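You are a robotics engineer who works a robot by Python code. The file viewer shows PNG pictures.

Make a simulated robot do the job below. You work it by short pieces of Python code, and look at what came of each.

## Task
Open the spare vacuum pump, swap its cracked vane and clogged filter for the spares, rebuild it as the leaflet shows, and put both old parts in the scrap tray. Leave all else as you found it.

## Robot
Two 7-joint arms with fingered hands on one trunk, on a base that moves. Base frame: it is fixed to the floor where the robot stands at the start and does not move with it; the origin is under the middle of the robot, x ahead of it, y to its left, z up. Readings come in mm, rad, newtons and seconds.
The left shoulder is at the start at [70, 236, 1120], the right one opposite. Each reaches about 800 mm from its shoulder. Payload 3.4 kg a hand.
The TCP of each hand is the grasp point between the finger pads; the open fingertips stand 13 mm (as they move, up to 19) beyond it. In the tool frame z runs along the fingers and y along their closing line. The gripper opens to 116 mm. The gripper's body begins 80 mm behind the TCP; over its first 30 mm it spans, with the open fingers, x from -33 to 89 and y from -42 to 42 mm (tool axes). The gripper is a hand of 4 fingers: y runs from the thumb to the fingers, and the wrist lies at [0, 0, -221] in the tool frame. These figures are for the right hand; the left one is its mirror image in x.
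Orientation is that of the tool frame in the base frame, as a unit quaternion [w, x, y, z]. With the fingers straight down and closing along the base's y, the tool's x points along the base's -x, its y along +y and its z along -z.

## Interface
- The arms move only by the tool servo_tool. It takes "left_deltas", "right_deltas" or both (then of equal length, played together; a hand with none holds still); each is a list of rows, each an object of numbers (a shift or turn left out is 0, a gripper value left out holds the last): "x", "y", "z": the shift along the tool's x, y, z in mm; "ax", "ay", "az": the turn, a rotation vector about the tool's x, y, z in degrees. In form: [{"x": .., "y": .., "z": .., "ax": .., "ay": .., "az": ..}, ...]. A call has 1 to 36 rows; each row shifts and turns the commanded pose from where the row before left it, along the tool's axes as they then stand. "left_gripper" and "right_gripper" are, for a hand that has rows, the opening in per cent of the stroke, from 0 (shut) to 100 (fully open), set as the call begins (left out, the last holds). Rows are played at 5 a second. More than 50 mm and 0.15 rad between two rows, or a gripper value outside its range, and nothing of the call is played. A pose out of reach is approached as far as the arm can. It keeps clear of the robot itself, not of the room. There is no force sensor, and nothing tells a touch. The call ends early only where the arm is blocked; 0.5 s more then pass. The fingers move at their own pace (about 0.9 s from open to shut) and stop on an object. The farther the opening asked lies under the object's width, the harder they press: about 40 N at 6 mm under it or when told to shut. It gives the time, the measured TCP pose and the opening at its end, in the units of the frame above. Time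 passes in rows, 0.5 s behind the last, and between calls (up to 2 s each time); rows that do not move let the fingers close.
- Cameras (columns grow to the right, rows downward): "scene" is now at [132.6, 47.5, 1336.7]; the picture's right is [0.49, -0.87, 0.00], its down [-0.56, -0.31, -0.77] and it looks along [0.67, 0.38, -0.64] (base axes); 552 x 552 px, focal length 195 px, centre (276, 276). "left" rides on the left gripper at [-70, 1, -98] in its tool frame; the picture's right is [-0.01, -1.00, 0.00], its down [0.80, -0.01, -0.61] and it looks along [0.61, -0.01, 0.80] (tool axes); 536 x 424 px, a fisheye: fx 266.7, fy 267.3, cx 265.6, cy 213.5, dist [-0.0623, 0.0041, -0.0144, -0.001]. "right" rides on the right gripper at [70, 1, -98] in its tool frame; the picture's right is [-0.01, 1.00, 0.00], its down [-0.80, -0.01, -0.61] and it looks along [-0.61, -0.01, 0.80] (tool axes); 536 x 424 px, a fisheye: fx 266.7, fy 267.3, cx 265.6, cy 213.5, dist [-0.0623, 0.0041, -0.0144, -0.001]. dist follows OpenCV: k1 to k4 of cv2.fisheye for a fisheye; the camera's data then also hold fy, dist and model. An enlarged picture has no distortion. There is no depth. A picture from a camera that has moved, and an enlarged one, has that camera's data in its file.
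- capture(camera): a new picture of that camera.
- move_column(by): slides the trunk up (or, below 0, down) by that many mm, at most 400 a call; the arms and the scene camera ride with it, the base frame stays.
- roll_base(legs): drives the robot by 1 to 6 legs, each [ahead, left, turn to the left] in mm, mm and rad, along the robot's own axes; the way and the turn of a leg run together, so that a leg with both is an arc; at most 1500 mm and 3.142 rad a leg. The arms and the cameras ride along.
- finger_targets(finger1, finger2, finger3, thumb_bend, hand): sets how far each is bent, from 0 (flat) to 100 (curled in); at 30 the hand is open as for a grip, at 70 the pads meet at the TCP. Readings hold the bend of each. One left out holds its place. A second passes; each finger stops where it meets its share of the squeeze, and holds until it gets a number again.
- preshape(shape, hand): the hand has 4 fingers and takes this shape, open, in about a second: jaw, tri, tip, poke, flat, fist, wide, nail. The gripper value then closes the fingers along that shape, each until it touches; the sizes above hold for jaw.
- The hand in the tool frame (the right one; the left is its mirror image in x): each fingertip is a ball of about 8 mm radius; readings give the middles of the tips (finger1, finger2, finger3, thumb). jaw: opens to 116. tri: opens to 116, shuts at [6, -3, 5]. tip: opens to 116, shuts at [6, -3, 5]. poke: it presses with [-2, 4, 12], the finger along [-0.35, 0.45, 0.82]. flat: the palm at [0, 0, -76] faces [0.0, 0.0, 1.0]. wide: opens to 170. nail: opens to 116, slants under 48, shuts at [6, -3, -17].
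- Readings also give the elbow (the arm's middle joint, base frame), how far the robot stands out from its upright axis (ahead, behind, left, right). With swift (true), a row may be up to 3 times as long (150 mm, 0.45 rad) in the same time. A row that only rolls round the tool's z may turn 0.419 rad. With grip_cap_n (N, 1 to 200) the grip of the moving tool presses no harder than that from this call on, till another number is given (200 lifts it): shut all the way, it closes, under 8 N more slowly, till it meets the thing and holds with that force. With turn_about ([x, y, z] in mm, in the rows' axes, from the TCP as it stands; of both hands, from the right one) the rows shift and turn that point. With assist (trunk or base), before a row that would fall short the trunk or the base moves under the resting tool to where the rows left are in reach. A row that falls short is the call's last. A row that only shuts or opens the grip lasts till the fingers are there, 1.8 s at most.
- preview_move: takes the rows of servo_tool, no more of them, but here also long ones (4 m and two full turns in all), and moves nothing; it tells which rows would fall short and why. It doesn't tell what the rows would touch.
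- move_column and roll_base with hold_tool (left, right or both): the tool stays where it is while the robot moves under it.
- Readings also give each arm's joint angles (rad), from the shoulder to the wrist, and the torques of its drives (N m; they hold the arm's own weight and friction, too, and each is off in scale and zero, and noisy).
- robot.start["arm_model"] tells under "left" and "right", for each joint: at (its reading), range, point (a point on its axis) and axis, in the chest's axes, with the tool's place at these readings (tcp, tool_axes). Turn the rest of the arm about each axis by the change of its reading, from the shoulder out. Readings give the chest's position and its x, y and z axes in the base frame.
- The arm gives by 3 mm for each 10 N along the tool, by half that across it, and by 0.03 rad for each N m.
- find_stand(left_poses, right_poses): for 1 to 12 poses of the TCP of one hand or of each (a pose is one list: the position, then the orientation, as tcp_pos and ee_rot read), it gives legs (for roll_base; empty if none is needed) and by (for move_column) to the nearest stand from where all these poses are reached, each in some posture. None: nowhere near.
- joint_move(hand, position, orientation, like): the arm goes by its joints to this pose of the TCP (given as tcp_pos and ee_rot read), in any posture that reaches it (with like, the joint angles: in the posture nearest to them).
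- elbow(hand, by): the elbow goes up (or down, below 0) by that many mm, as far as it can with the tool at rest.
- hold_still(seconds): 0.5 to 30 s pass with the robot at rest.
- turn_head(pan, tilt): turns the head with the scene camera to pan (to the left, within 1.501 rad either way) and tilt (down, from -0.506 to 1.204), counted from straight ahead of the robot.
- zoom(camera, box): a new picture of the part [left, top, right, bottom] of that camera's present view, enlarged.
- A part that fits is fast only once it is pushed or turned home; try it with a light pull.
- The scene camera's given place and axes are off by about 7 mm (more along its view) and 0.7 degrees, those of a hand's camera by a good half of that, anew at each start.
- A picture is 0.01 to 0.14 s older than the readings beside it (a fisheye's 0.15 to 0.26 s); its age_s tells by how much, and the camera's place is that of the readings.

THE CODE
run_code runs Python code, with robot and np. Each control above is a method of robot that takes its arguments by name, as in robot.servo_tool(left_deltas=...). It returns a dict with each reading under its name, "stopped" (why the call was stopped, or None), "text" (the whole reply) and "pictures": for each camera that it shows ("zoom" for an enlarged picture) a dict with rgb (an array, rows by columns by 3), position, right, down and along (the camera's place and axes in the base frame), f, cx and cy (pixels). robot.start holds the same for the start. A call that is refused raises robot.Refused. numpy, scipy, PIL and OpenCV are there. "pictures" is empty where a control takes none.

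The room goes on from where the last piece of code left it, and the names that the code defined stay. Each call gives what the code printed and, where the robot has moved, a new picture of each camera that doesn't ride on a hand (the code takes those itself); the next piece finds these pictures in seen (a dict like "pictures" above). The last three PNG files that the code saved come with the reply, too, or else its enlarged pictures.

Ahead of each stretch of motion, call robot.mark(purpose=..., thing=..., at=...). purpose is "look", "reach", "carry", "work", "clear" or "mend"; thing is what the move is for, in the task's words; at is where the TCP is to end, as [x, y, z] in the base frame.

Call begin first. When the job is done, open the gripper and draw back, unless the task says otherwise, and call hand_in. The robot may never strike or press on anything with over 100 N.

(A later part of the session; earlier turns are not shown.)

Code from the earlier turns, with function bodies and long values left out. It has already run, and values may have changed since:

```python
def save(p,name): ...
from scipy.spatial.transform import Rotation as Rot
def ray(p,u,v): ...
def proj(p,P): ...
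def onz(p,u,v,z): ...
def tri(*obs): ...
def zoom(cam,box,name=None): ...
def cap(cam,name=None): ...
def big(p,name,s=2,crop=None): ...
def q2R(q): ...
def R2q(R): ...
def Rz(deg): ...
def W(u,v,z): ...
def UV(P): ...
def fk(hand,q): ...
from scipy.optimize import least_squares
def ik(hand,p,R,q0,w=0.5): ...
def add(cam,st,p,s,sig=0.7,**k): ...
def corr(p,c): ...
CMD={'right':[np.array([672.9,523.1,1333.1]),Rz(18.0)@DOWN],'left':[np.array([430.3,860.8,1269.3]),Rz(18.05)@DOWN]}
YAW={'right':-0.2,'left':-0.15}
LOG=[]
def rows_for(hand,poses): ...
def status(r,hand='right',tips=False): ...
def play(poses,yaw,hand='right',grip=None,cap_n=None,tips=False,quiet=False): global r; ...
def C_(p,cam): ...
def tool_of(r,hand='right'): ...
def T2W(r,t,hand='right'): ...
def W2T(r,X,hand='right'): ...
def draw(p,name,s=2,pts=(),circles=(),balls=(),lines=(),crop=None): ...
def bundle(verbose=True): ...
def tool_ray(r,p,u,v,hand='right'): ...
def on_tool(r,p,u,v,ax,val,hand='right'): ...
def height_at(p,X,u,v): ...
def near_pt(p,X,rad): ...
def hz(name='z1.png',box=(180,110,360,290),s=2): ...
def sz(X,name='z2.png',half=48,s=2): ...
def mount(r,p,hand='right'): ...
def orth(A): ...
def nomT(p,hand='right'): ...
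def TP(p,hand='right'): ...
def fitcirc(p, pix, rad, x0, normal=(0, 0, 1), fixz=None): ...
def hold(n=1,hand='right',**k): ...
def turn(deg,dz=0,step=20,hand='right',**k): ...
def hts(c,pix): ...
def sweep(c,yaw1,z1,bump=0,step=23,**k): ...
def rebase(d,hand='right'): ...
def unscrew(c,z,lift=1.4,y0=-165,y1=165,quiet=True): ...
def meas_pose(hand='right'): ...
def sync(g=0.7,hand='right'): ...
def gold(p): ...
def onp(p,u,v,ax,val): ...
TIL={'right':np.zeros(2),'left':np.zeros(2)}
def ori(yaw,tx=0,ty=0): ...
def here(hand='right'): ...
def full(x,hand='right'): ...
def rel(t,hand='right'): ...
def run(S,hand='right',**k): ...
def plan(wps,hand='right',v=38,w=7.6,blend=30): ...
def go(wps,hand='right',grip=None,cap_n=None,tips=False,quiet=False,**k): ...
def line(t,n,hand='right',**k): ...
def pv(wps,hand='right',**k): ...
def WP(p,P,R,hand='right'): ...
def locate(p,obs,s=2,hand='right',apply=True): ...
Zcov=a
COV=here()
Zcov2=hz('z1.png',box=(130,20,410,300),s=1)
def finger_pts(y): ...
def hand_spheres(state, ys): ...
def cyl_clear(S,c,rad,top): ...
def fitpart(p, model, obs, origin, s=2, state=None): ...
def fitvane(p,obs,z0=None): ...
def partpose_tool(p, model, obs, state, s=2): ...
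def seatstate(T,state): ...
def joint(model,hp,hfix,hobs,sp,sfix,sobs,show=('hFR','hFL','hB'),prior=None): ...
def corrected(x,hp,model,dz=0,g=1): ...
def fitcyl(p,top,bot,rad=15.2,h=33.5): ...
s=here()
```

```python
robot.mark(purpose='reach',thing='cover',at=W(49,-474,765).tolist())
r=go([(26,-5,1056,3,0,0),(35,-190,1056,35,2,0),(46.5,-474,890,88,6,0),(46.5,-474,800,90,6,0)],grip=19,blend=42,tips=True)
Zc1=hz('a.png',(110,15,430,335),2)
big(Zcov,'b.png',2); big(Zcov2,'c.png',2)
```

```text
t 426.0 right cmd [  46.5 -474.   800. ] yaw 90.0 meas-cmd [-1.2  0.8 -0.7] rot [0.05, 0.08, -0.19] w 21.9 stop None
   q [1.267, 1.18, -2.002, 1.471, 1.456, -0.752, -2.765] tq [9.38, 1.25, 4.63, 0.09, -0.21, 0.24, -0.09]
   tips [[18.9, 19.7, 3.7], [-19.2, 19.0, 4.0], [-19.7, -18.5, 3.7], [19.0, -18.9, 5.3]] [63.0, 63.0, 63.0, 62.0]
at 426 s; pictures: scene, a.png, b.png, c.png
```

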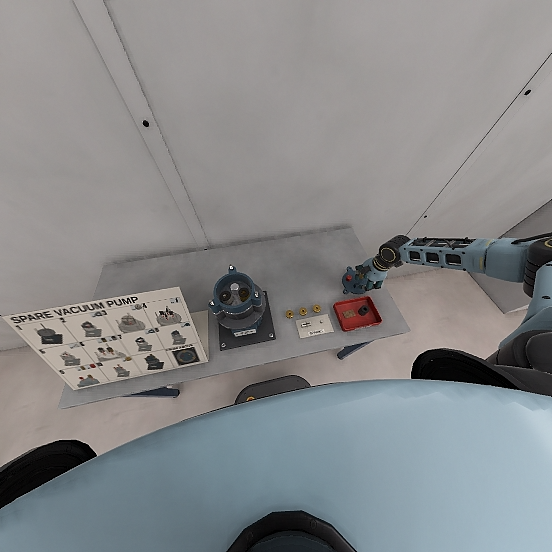

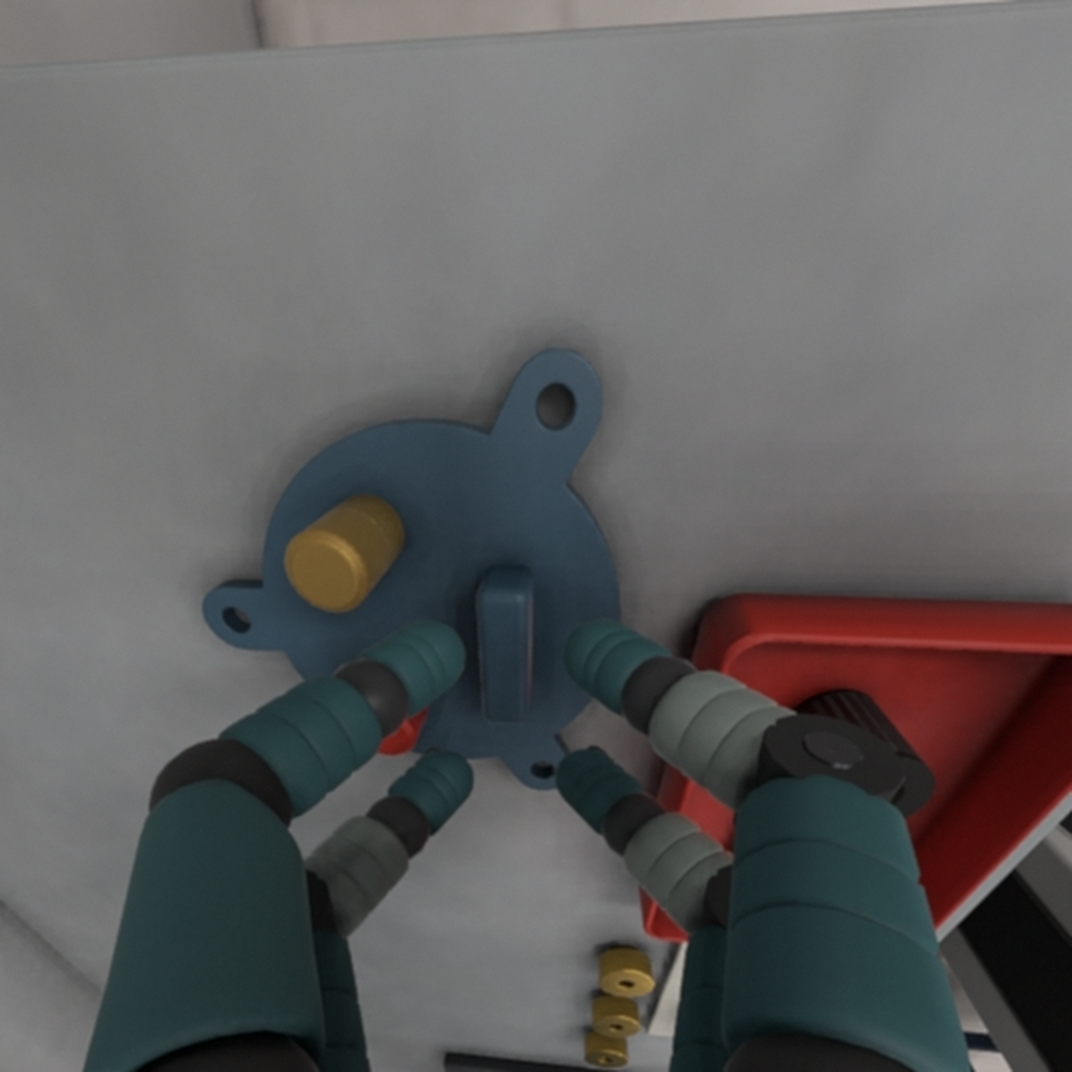

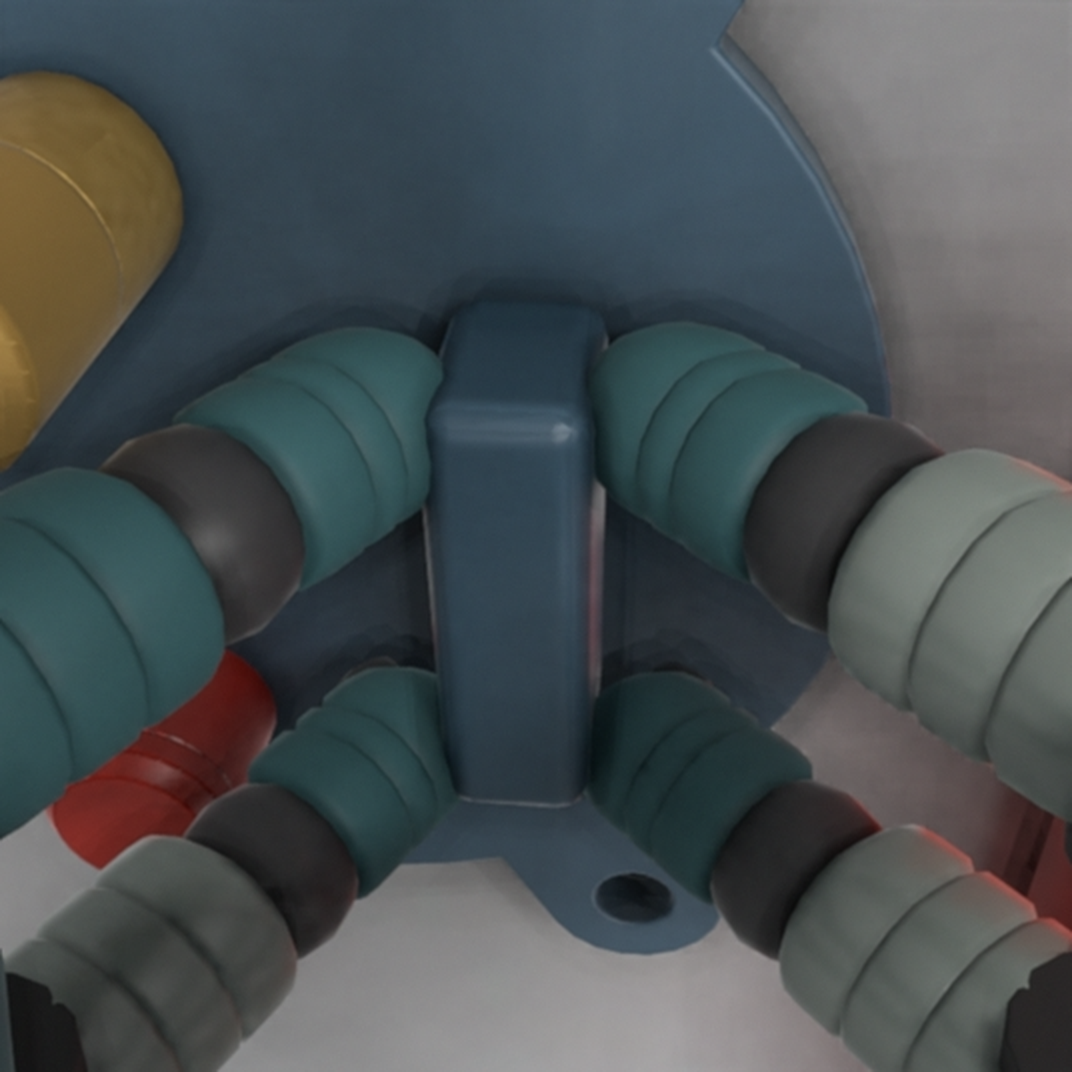

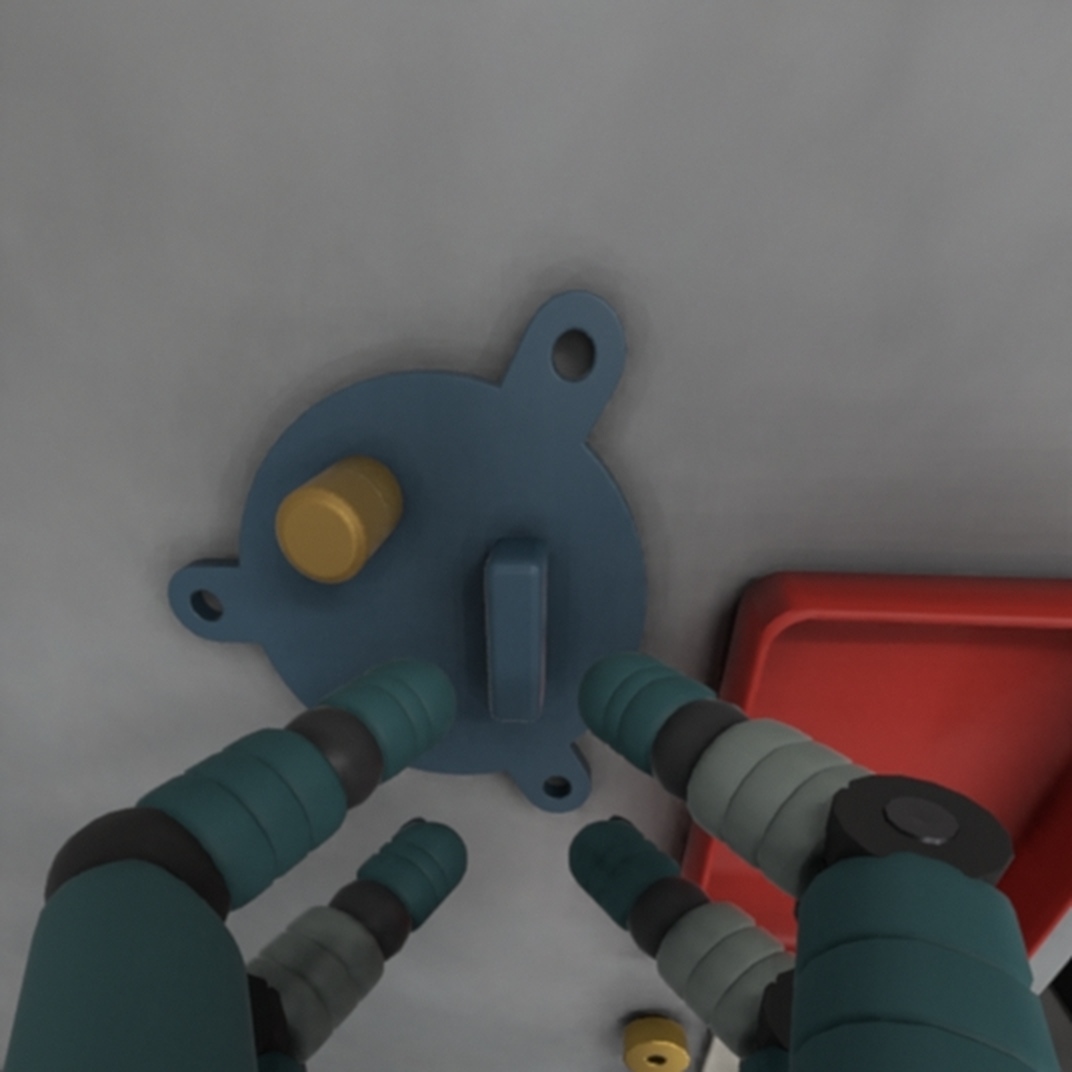

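```python
COVER={k:np.array(v,float) for k,v in dict(hFR=(-23.4,-51.75,990),hFL=(-22.7,68,990),hB=(80.8,7.5,990),cR=(-26.4,-34.5,990),cR2=(-7,-45.9,990),cL=(-25.8,51,990),cL2=(-6.3,62.1,990),brass=(28.6,-22.1,1024),red=(28.9,37.8,1009.8),kFR=(-23.4,-51.75,984),kFL=(-22.7,68,984),kB=(80.8,7.5,984)).items()}
Tc=partpose_tool(Zc1,COVER,dict(hFR=(555,406),hFL=(542,770),hB=(236,619),cR=(567,484),cR2=(490,433),brass=(323,570)),(-13,8,1040,90,6,0)); sc=seatstate(Tc,(-13,8,1040,90,6,0))
d=np.array([-13.5,8,1005.5,90,6,0])-sc; t=here()+d*[0.7,0.7,1,1,0,0]; print(d,t); t[2]=np.clip(t[2],764.5,767)
r=go([(t[0],t[1],785,*t[3:]),t],v=13,blend=6,tips=True)
Zc2=hz('a.png',(110,15,430,335),2)
Zc2b=hz('b.png',(185,115,350,280),2)
```

```text
res [ 0.6 -0.3 -0.1  0.6  0.  -0.4 -1.  -0.6  0.   0.2  0.4  0.5]
  seat state [-17.37, 9.9, 1040.08, 89.7, 6.32, 0.72]
[  3.9  -1.9 -34.6   0.3  -0.3  -0.7] [  49.2 -475.3  765.4   90.3    6.     0. ]
t 427.4 right cmd [  49.2 -475.3  765.4] yaw 90.3 meas-cmd [ 1.3  1.9 -1.1] rot [0.08, -0.01, 0.08] w 21.9 stop None
   q [1.208, 1.075, -2.044, 1.328, 1.531, -0.66, -2.82] tq [9.18, 1.82, 4.05, -0.78, -0.28, 0.39, -0.02]
   tips [[18.9, 19.7, 3.7], [-19.2, 19.0, 4.0], [-19.7, -18.5, 3.7], [18.9, -17.9, 3.4]] [63.0, 63.0, 63.0, 63.0]
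at 427 s; pictures: scene, a.png, b.png
```

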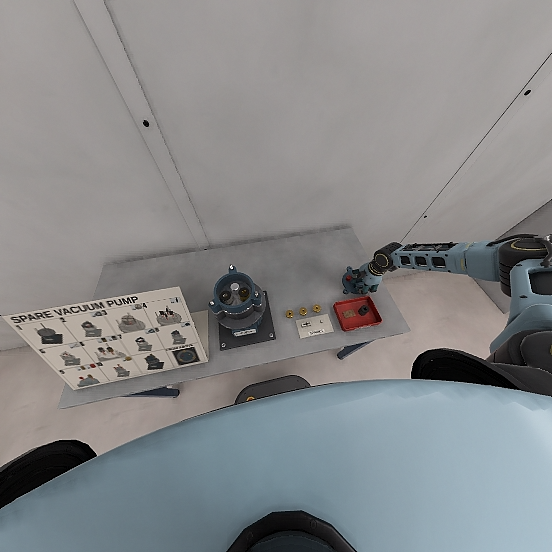

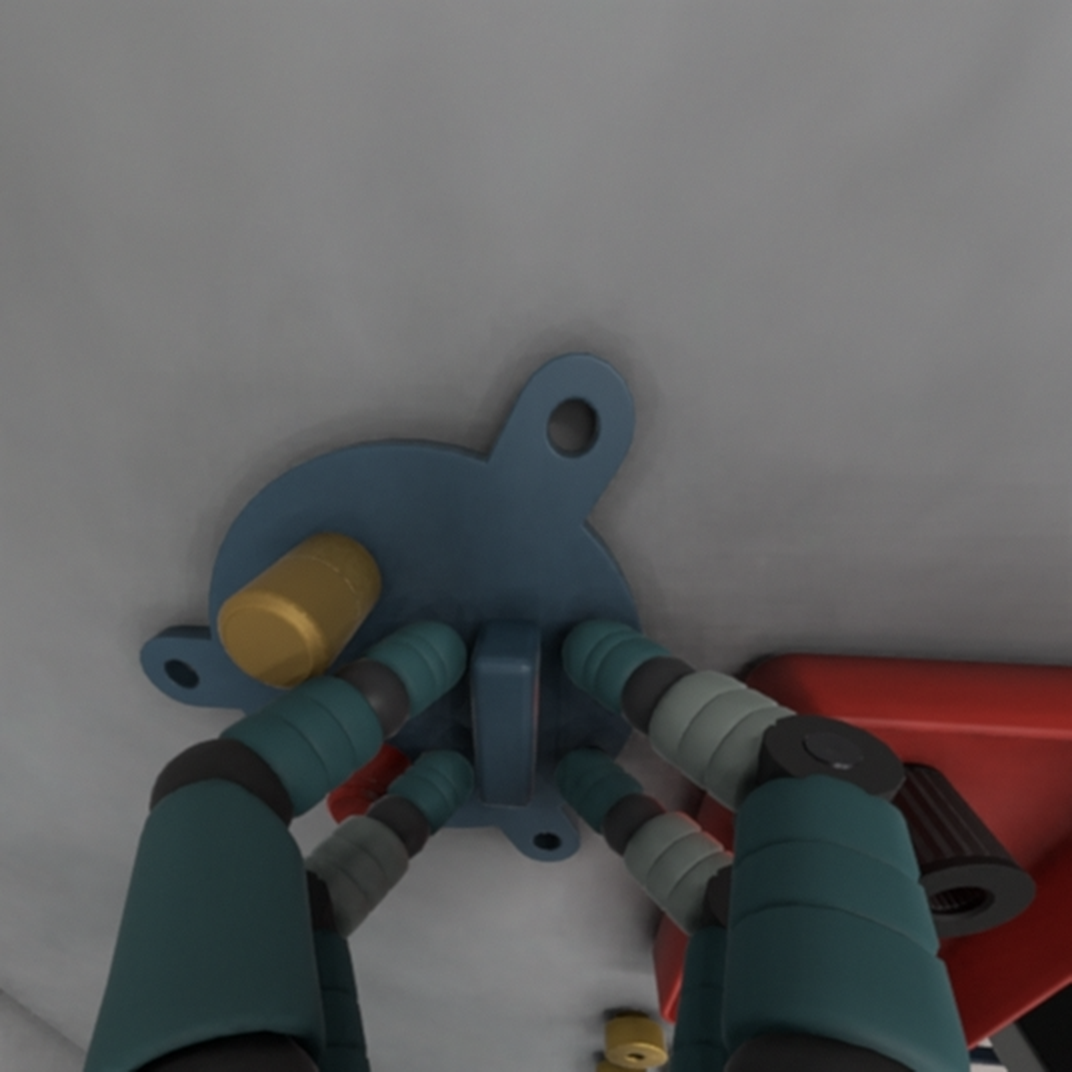

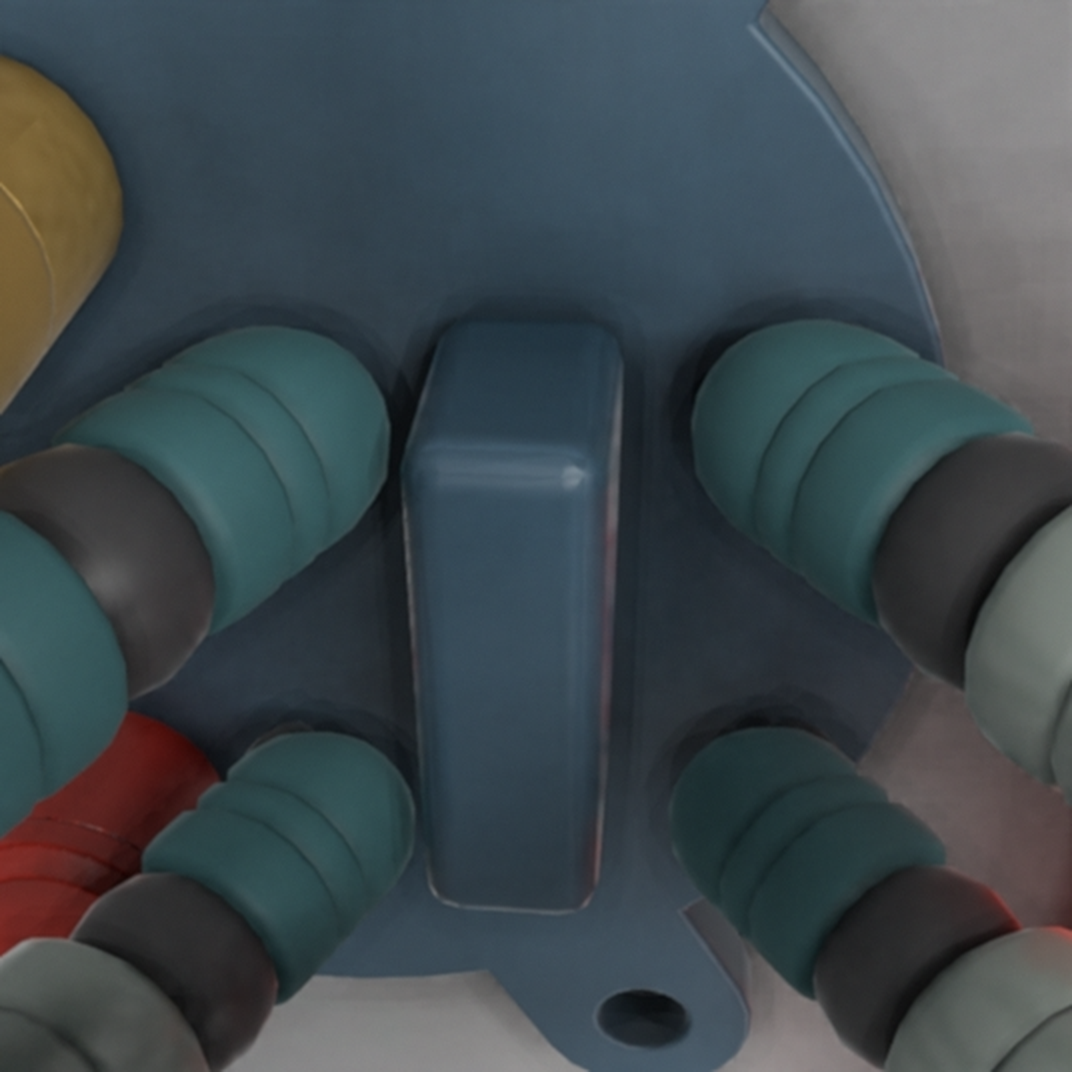

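```python
Tc=partpose_tool(Zc2,COVER,dict(hFR=(573,427),hFL=(546,841),hB=(181,674),cR=(582,525),cR2=(487,461),brass=(265,644)),(-13,8,1005,90,6,0)); sc=seatstate(Tc,(-13,8,1005,90,6,0))
t=here(); t[0]+=1.0; t[1]+=np.clip(0.7*(8-sc[1]),-1.5,1.5)
r=run([t]*8,grip=0,cap_n=30,tips=True)
Zc3b=hz('b.png',(185,115,350,280),2)
robot.mark(purpose='carry',thing='cover',at=W(-13,8,1005).tolist())
r=run([np.r_[t[:2],t[2]+dz,t[3:]] for dz in (2,6,13,24,40)],tips=True)
Zc4=hz('a.png',(110,15,430,335),2)
```

```text
res [-0.2  0.   0.   0.9 -0.2 -0.9 -0.2 -0.7 -0.3  0.1  0.7  0.7]
  seat state [-13.63, 9.24, 1005.08, 90.11, 6.39, 0.05]
t 429.1 right cmd [  50.2 -476.2  765.4] yaw 90.3 meas-cmd [ 1.   0.3 -1.9] rot [0.2, 0.22, 0.09] w 12.6 stop None
   q [1.203, 1.07, -2.04, 1.314, 1.545, -0.661, -2.836] tq [10.42, 2.61, 4.63, -0.68, -0.25, 0.22, -0.07]
   tips [[18.7, 10.6, 3.7], [-18.8, 11.4, 3.6], [-19.7, -12.1, 4.1], [19.0, -11.6, 3.5]] [68.0, 68.0, 67.0, 66.0]
t 430.6 right cmd [  50.2 -476.2  805.4] yaw 90.3 meas-cmd [ 0.8 -1.4 -1.7] rot [0.11, 0.15, 0.17] w 12.6 stop None
   q [1.292, 1.175, -2.018, 1.457, 1.484, -0.761, -2.796] tq [10.72, 2.14, 5.86, -1.17, -0.09, 0.32, -0.07]
   tips [[18.7, 10.6, 3.7], [-18.8, 11.4, 3.6], [-19.7, -12.1, 4.1], [19.0, -11.6, 3.5]] [68.0, 68.0, 67.0, 66.0]
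at 431 s; pictures: scene, b.png, a.png
```

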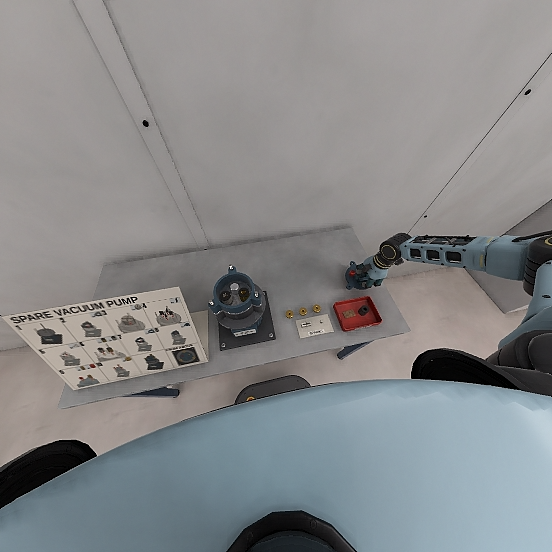

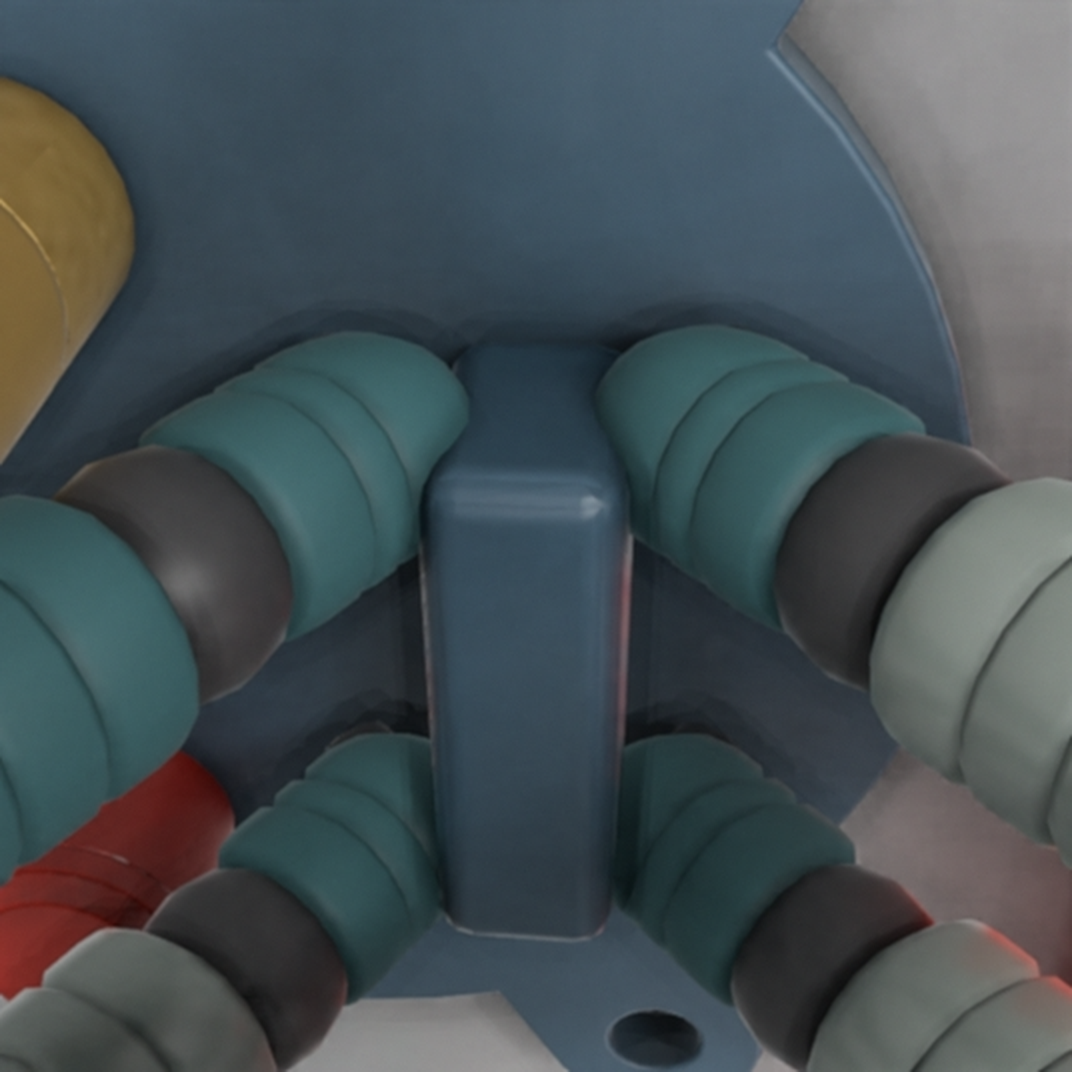

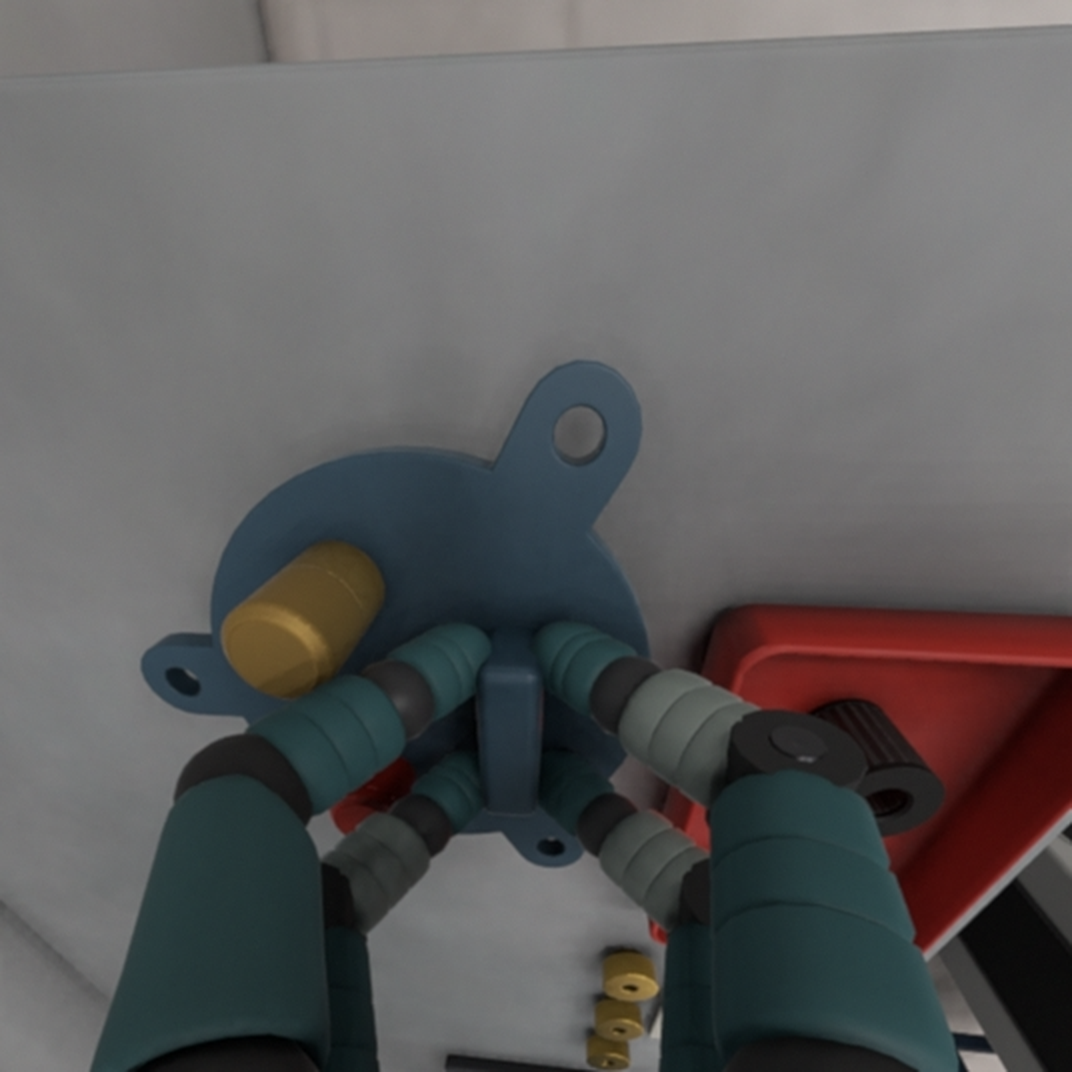

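```python
Tc=partpose_tool(Zc4,COVER,dict(hFR=(579,434),hFL=(551,847),hB=(182,682),cR=(590,531),cR2=(492,469),brass=(268,653)),(-13,8,1005,90,6,0)); sc=seatstate(Tc,(-13,8,1005,90,6,0))
t=sc[:2]-[0.6,1.0]; a=sc[3:]
r=go([(40,-400,930,*a),(5,-200,1070),(*t,1070),(*t,1044)],blend=42,v=36,quiet=True)
r=go([(*t,1031)],v=8,tips=True)
Zc5=hz('a.png',(110,15,430,335),2)
Zc5s=sz(W(10,8,1005),'b.png',half=40)
```

```text
res [ 0.1 -0.3 -0.3  1.3 -0.  -1.1 -1.1 -0.4 -0.1 -0.6  1.1  1.1]
  seat state [-12.18, 8.45, 1003.17, 89.97, 6.22, 0.2]
t 436.6 right cmd [ -12.8    7.4 1031. ] yaw 90.0 meas-cmd [1.3 0.1 0.7] rot [0.13, 0.07, -0.16] w 12.7 stop None
   q [1.709, 0.157, -1.744, 1.815, 1.555, -1.4, -1.484] tq [11.65, 0.08, 6.83, -0.96, -0.41, 0.12, -0.03]
   tips [[18.7, 10.6, 3.7], [-18.8, 11.4, 3.6], [-19.7, -12.1, 4.1], [19.0, -11.6, 3.5]] [68.0, 68.0, 68.0, 66.0]
at 437 s; pictures: scene, a.png, b.png
```

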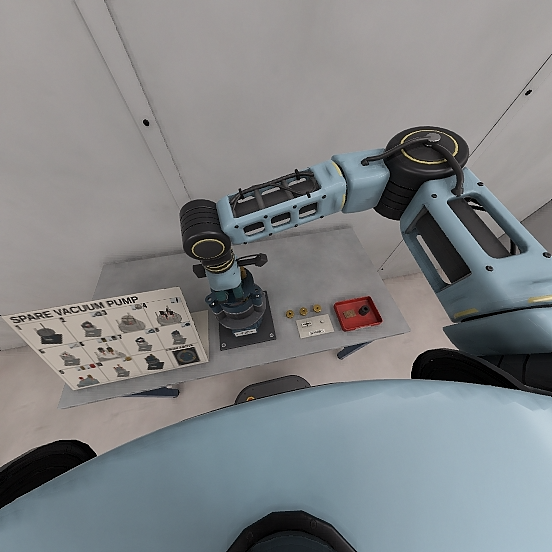

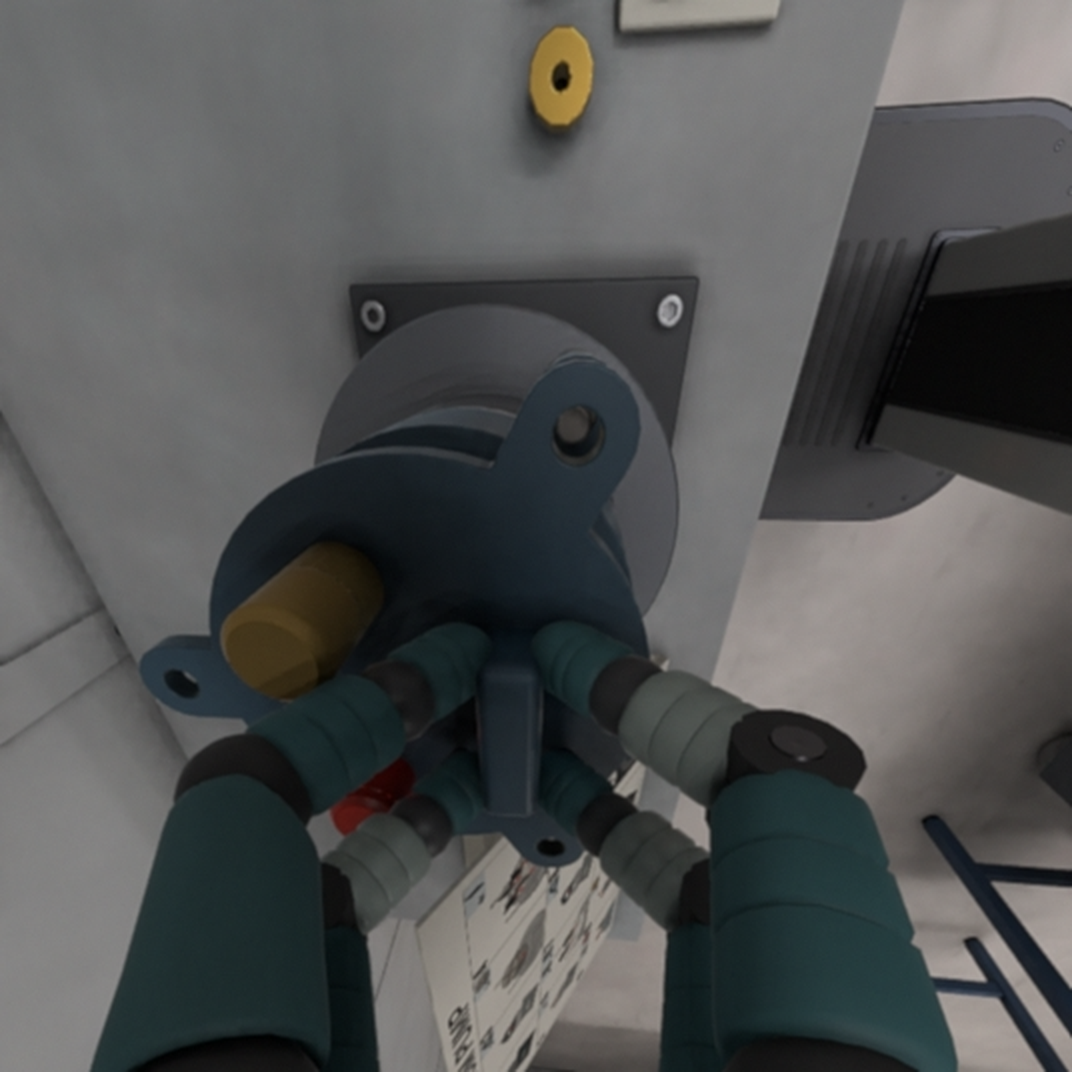

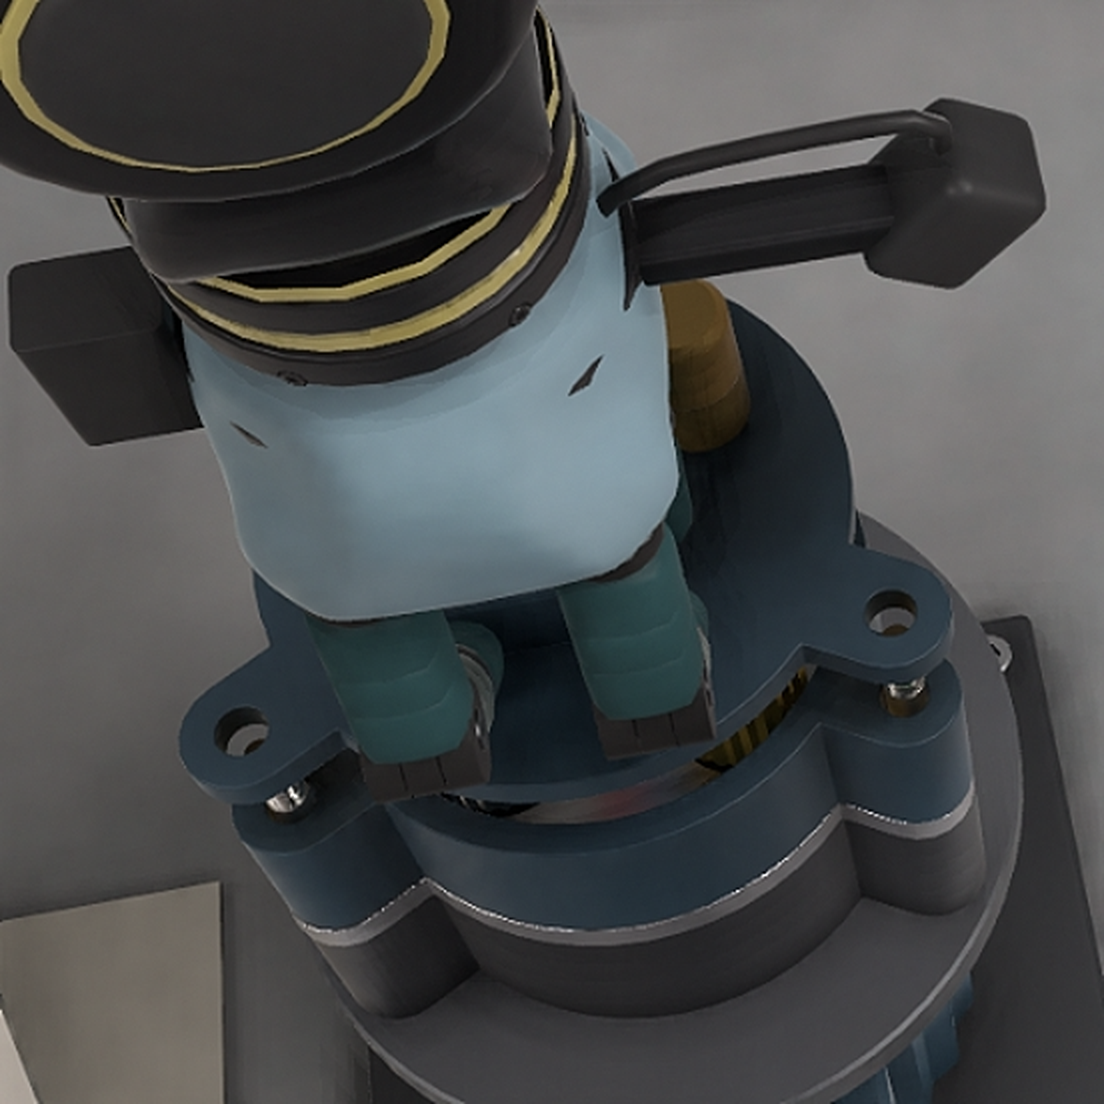

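```python
x,hp=joint(COVER,Zc5,dict(bFR=(670,311),bBR=(372,315),pFR=(699,276),sFR=(573,425),cBL=(620,32),cFL=(779,21),lfT=(416,927)),dict(hFR=(578,435),hFL=(551,847),hB=(182,683),cR=(589,532),cR2=(491,469),brass=(268,654)),
  Zc5s,dict(plR=(841,805),plL=(426,879),bBR=(996,653)),dict(hFR=(891,613),hFL=(242,731),cR=(805,646),cL=(340,731),cR2=(850,545)),show=('kFR','kFL','kB'),prior=28)
```

```text
hand [ -13.3    8.3 1030.7] vs cmd [-0.5  0.8 -0.3] res [-1.4 -0.5 -0.4  0.1 -1.1  0.5  0.8 -0.6  0.6 -0.6 -1.1 -0.   0.2  0.4  0.3  0.3 -0.3  2.5  0.  -0.4  0.2 -1.3 -1.6 -1.3 -1.2  1.2  0.  -0.5 -0.2  1.   0.4
 -1.2 -1.3 -1.   0.1 -0.1  2.2  1.5  0.4 -0.2  1.8  0.9 -2.9  1.2  1.6  0.5  0.5  0.3 -0.5 -0.7 -1.2 -1.2 -0.3 -0.5]
part shift [-0.99, 0.08, 27.24] turn [0.03, -0.37, 0.06]
kFR [ -24.3  -51.7 1011. ] off stud [-1.  0.]
kFL [ -23.7   68.  1011.1] off stud [-1.1  0.2]
kB [  79.8    7.7 1011.7] off stud [-1.   0.2]
at 437 s; pictures: none, as the robot has not moved
```

```python
s=here(); r=run([(s[0]+0.7,s[1]-0.1,s[2]-d,s[3],s[4]+0.2,s[5]) for d in (1.5,3.5,5.5,7.5,9.5,11.5,13.5)],tips=True)
Zc6=hz('a.png',(110,15,430,335),2)
Zc6s=sz(W(10,8,1005),'b.png',half=40)
```

```text
t 438.4 right cmd [ -12.1    7.3 1017.5] yaw 90.0 meas-cmd [ 0.5 -0.2 -1. ] rot [0.13, 0.27, -0.16] w 12.7 stop None
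   q [1.684, 0.152, -1.766, 1.808, 1.527, -1.381, -1.48] tq [12.16, -0.96, 7.13, -0.78, -0.4, 0.16, -0.04]
   tips [[18.7, 10.6, 3.7], [-18.8, 11.4, 3.6], [-19.7, -12.1, 4.1], [19.0, -11.6, 3.5]] [68.0, 68.0, 68.0, 66.0]
at 438 s; pictures: scene, a.png, b.png
```

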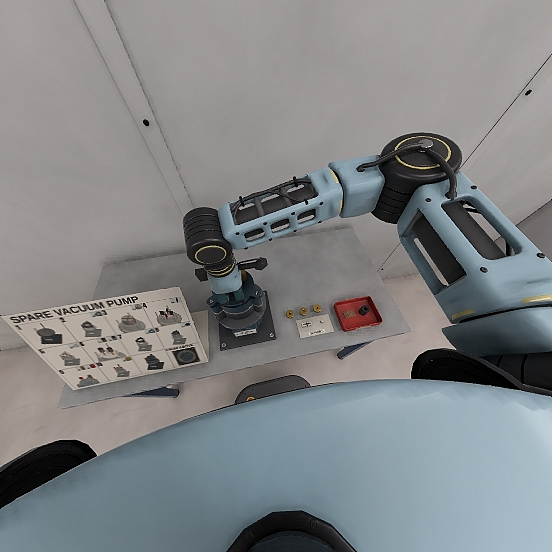

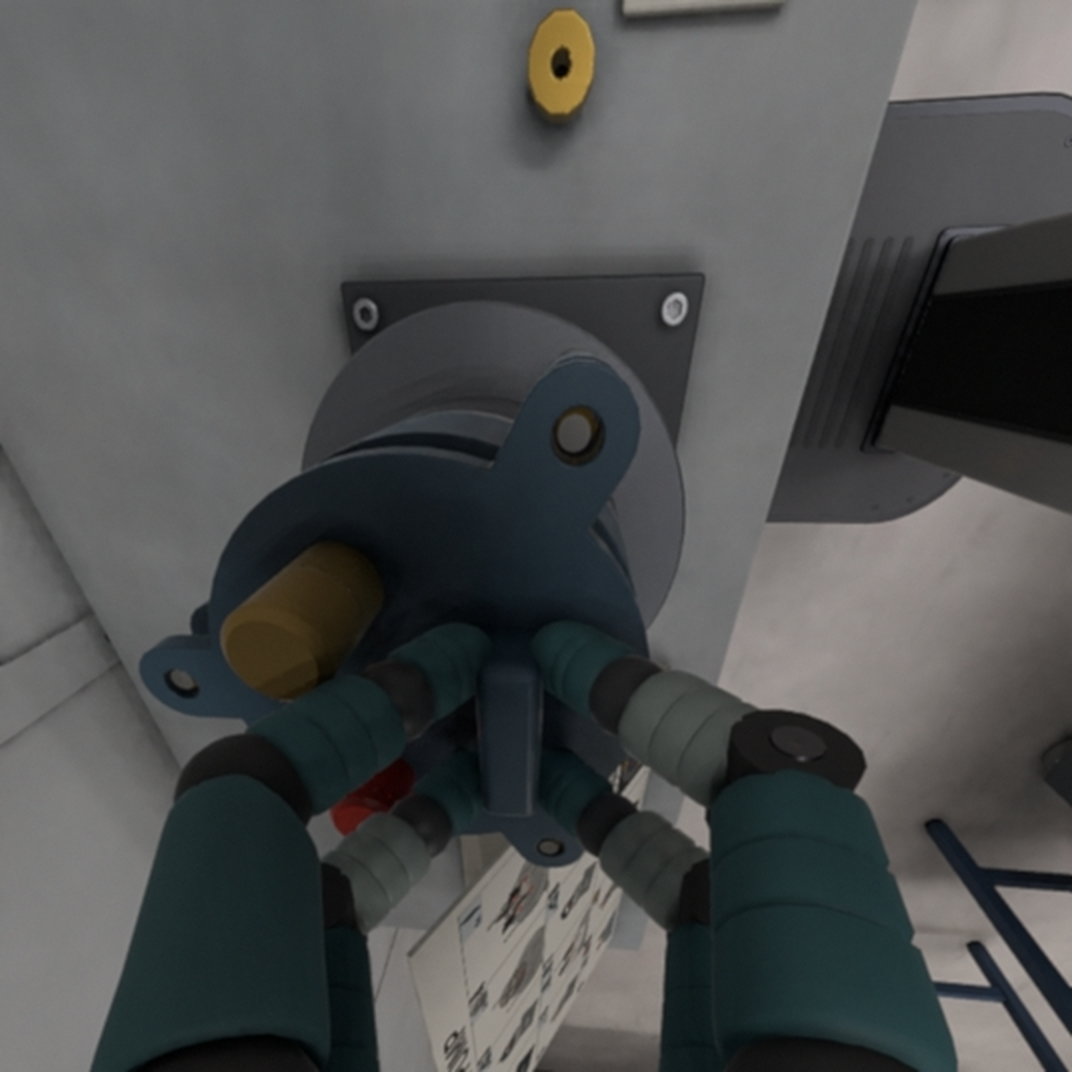

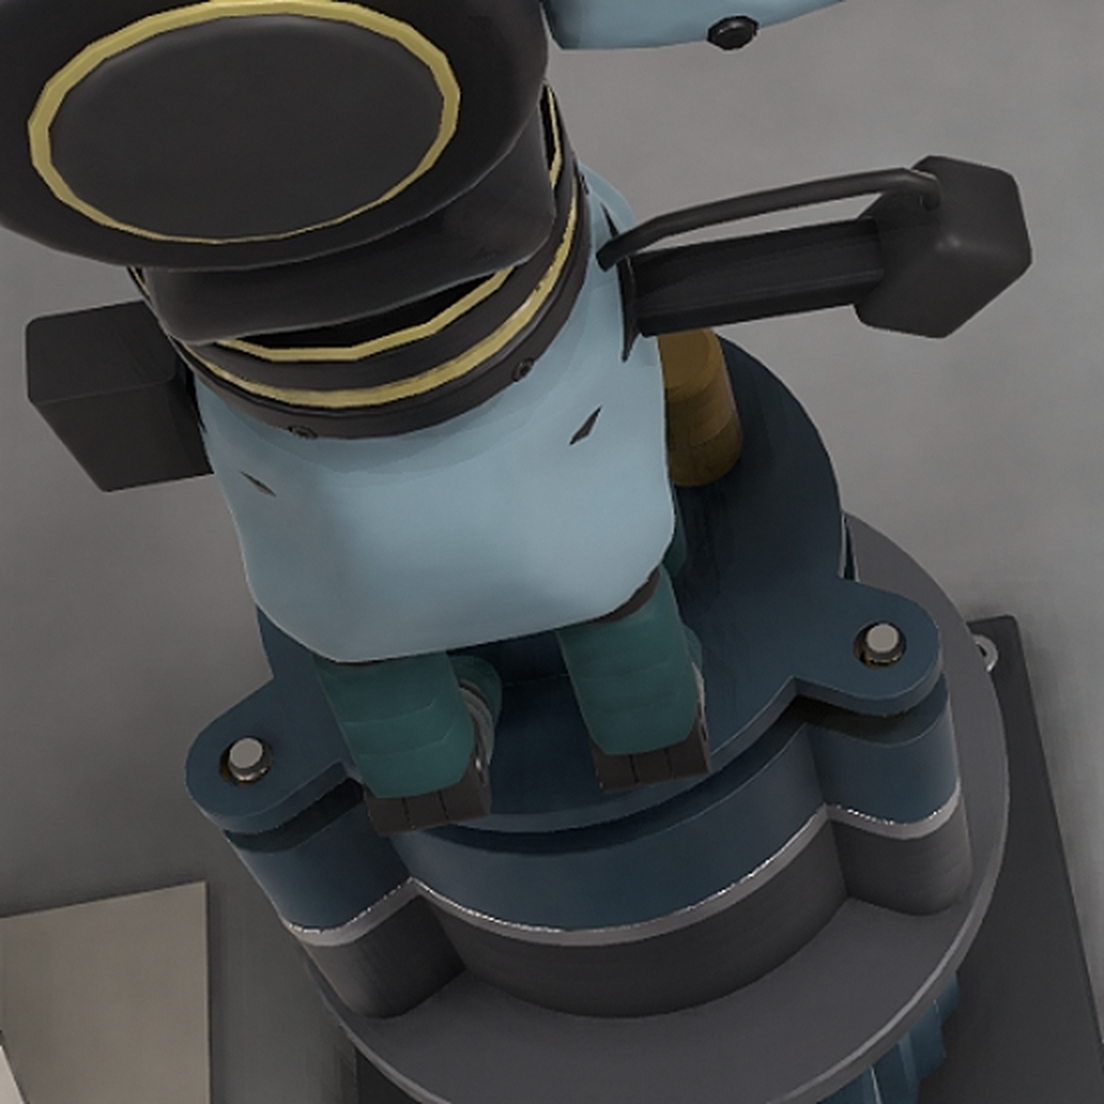

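```python
s=here(); r=run([(s[0]+0.5,s[1],z,s[3],s[4],s[5]) for z in (1014,1010,1006.5,1004,1002.3,1001)],tips=True)
Zc7=hz('a.png',(110,15,430,335),2)
Zc7s=sz(W(10,8,995),'b.png',half=40)
```

```text
t 440.4 right cmd [ -11.6    7.3 1001. ] yaw 90.0 meas-cmd [-0.6  1.   4.6] rot [0.1, 0.11, -0.16] w 13.2 stop stopped in row 6 (right hand): the arm was blocked; the commanded pose is now the measured one
   q [1.663, 0.145, -1.784, 1.801, 1.501, -1.365, -1.477] tq [11.0, 0.47, 5.4, -1.01, -0.45, 0.24, -0.16]
   tips [[18.9, 7.1, 1.0], [-19.5, 6.1, 0.7], [-18.7, -10.5, 4.3], [19.0, -9.5, 1.9]] [71.0, 72.0, 69.0, 66.0]
time: 440.4
left_tcp_pos: [430.8, 860.3, 1270.1]
left_ee_rot: [0.0, -0.158, 0.987, -0.002]
left_grip_width: 116.1
left_shape: jaw
left_bend: [30.0, 30.0, 30.0, 30.0]
left_fingertips: [[-19.0, 66.7, 4.7], [18.9, 65.5, 5.0], [18.7, -66.6, 4.4], [-19.4, -65.5, 4.9]]
left_joint angles: [0.424, 2.03, -0.047, 1.77, -1.058, 1.861, -1.407]
left_joint torques: [4.96, 8.57, 6.65, -2.8, 0.04, -0.08, -0.02]
left_elbow: [148.1, 788.7, 1390.3]
right_tcp_pos: [597.8, 484.1, 1005.6]
right_ee_rot: [-0.044, 0.808, -0.587, 0.033]
right_grip_width: 13.2
right_shape: jaw
right_bend: [71.0, 72.0, 69.0, 66.0]
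right_fingertips: [[18.9, 7.1, 1.0], [-19.5, 6.1, 0.7], [-18.7, -10.5, 4.3], [19.0, -9.5, 1.9]]
right_joint angles: [1.663, 0.145, -1.784, 1.801, 1.501, -1.365, -1.477]
right_joint torques: [11.0, 0.47, 5.4, -1.01, -0.45, 0.24, -0.16]
right_elbow: [658.3, 186.4, 1289.7]
right joints allow a turn about the tool's z of: [4.538, -1.396]
trunk travel left (down, up): [-778.0, 162.0]
robot x, y, heading: [252.9, 321.4, 0.317]
stands out: [431.0, 263.0, 551.0, 303.0]
chest position: [255.8, 320.5, 1270.4]
chest axes: [[0.9507, 0.3101, -0.0011], [-0.3101, 0.9507, -0.0015], [0.0006, 0.0018, 1.0]]
head pan, tilt: [-0.202, 1.002]
stopped in row 6 (right hand): the arm was blocked; the commanded pose is now the measured one
Traceback (most recent call last):
  File "code147", line 1, in <module>
    s=here(); r=run([(s[0]+0.5,s[1],z,s[3],s[4],s[5]) for z in (1014,1010,1006.5,1004,1002.3,1001)],tips=True)
                ~~~^^^^^^^^^^^^^^^^^^^^^^^^^^^^^^^^^^^^^^^^^^^^^^^^^^^^^^^^^^^^^^^^^^^^^^^^^^^^^^^^^^^^^^^^^^^
  File "code58", line 13, in run
    out=play([(W(*o[:3]),ori(*o[3:])) for o in part],float(part[-1,3]),hand,**k); k.pop('grip',None)
  File "code16", line 27, in play
    if r['stopped']: print(r['text']); raise RuntimeError('stopped')
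                                       ^^^^^^^^^^^^^^^^^^^^^^^^^^^^^
RuntimeError: stopped
at 440 s; pictures: scene
```

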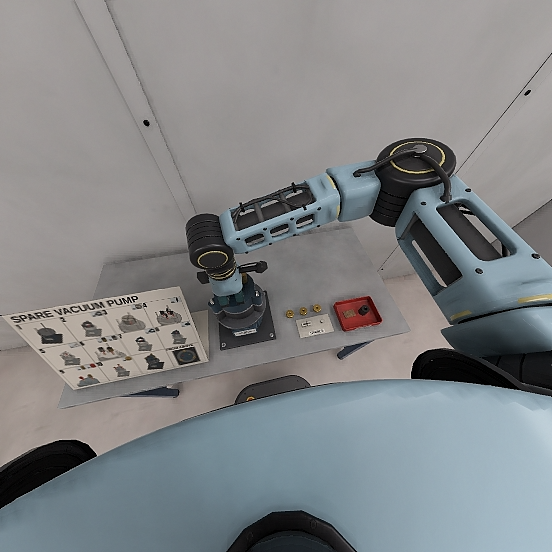

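```python
P,R=meas_pose(); CMD['right']=[P.copy(),R.copy()]
a=least_squares(lambda a: Rot.from_matrix(ori(*a)@R.T).as_rotvec(degrees=True),[90,6,0]).x; YAW['right']=a[0]; TIL['right']=a[1:]; print(here())
Zc7=hz('a.png',(110,15,430,335),2)
Zc7s=sz(W(10,8,995),'b.png',half=40)
```

```text
[ -12.3    8.9 1005.6   89.8    6.3    0.1]
at 440 s; pictures: a.png, b.png
```

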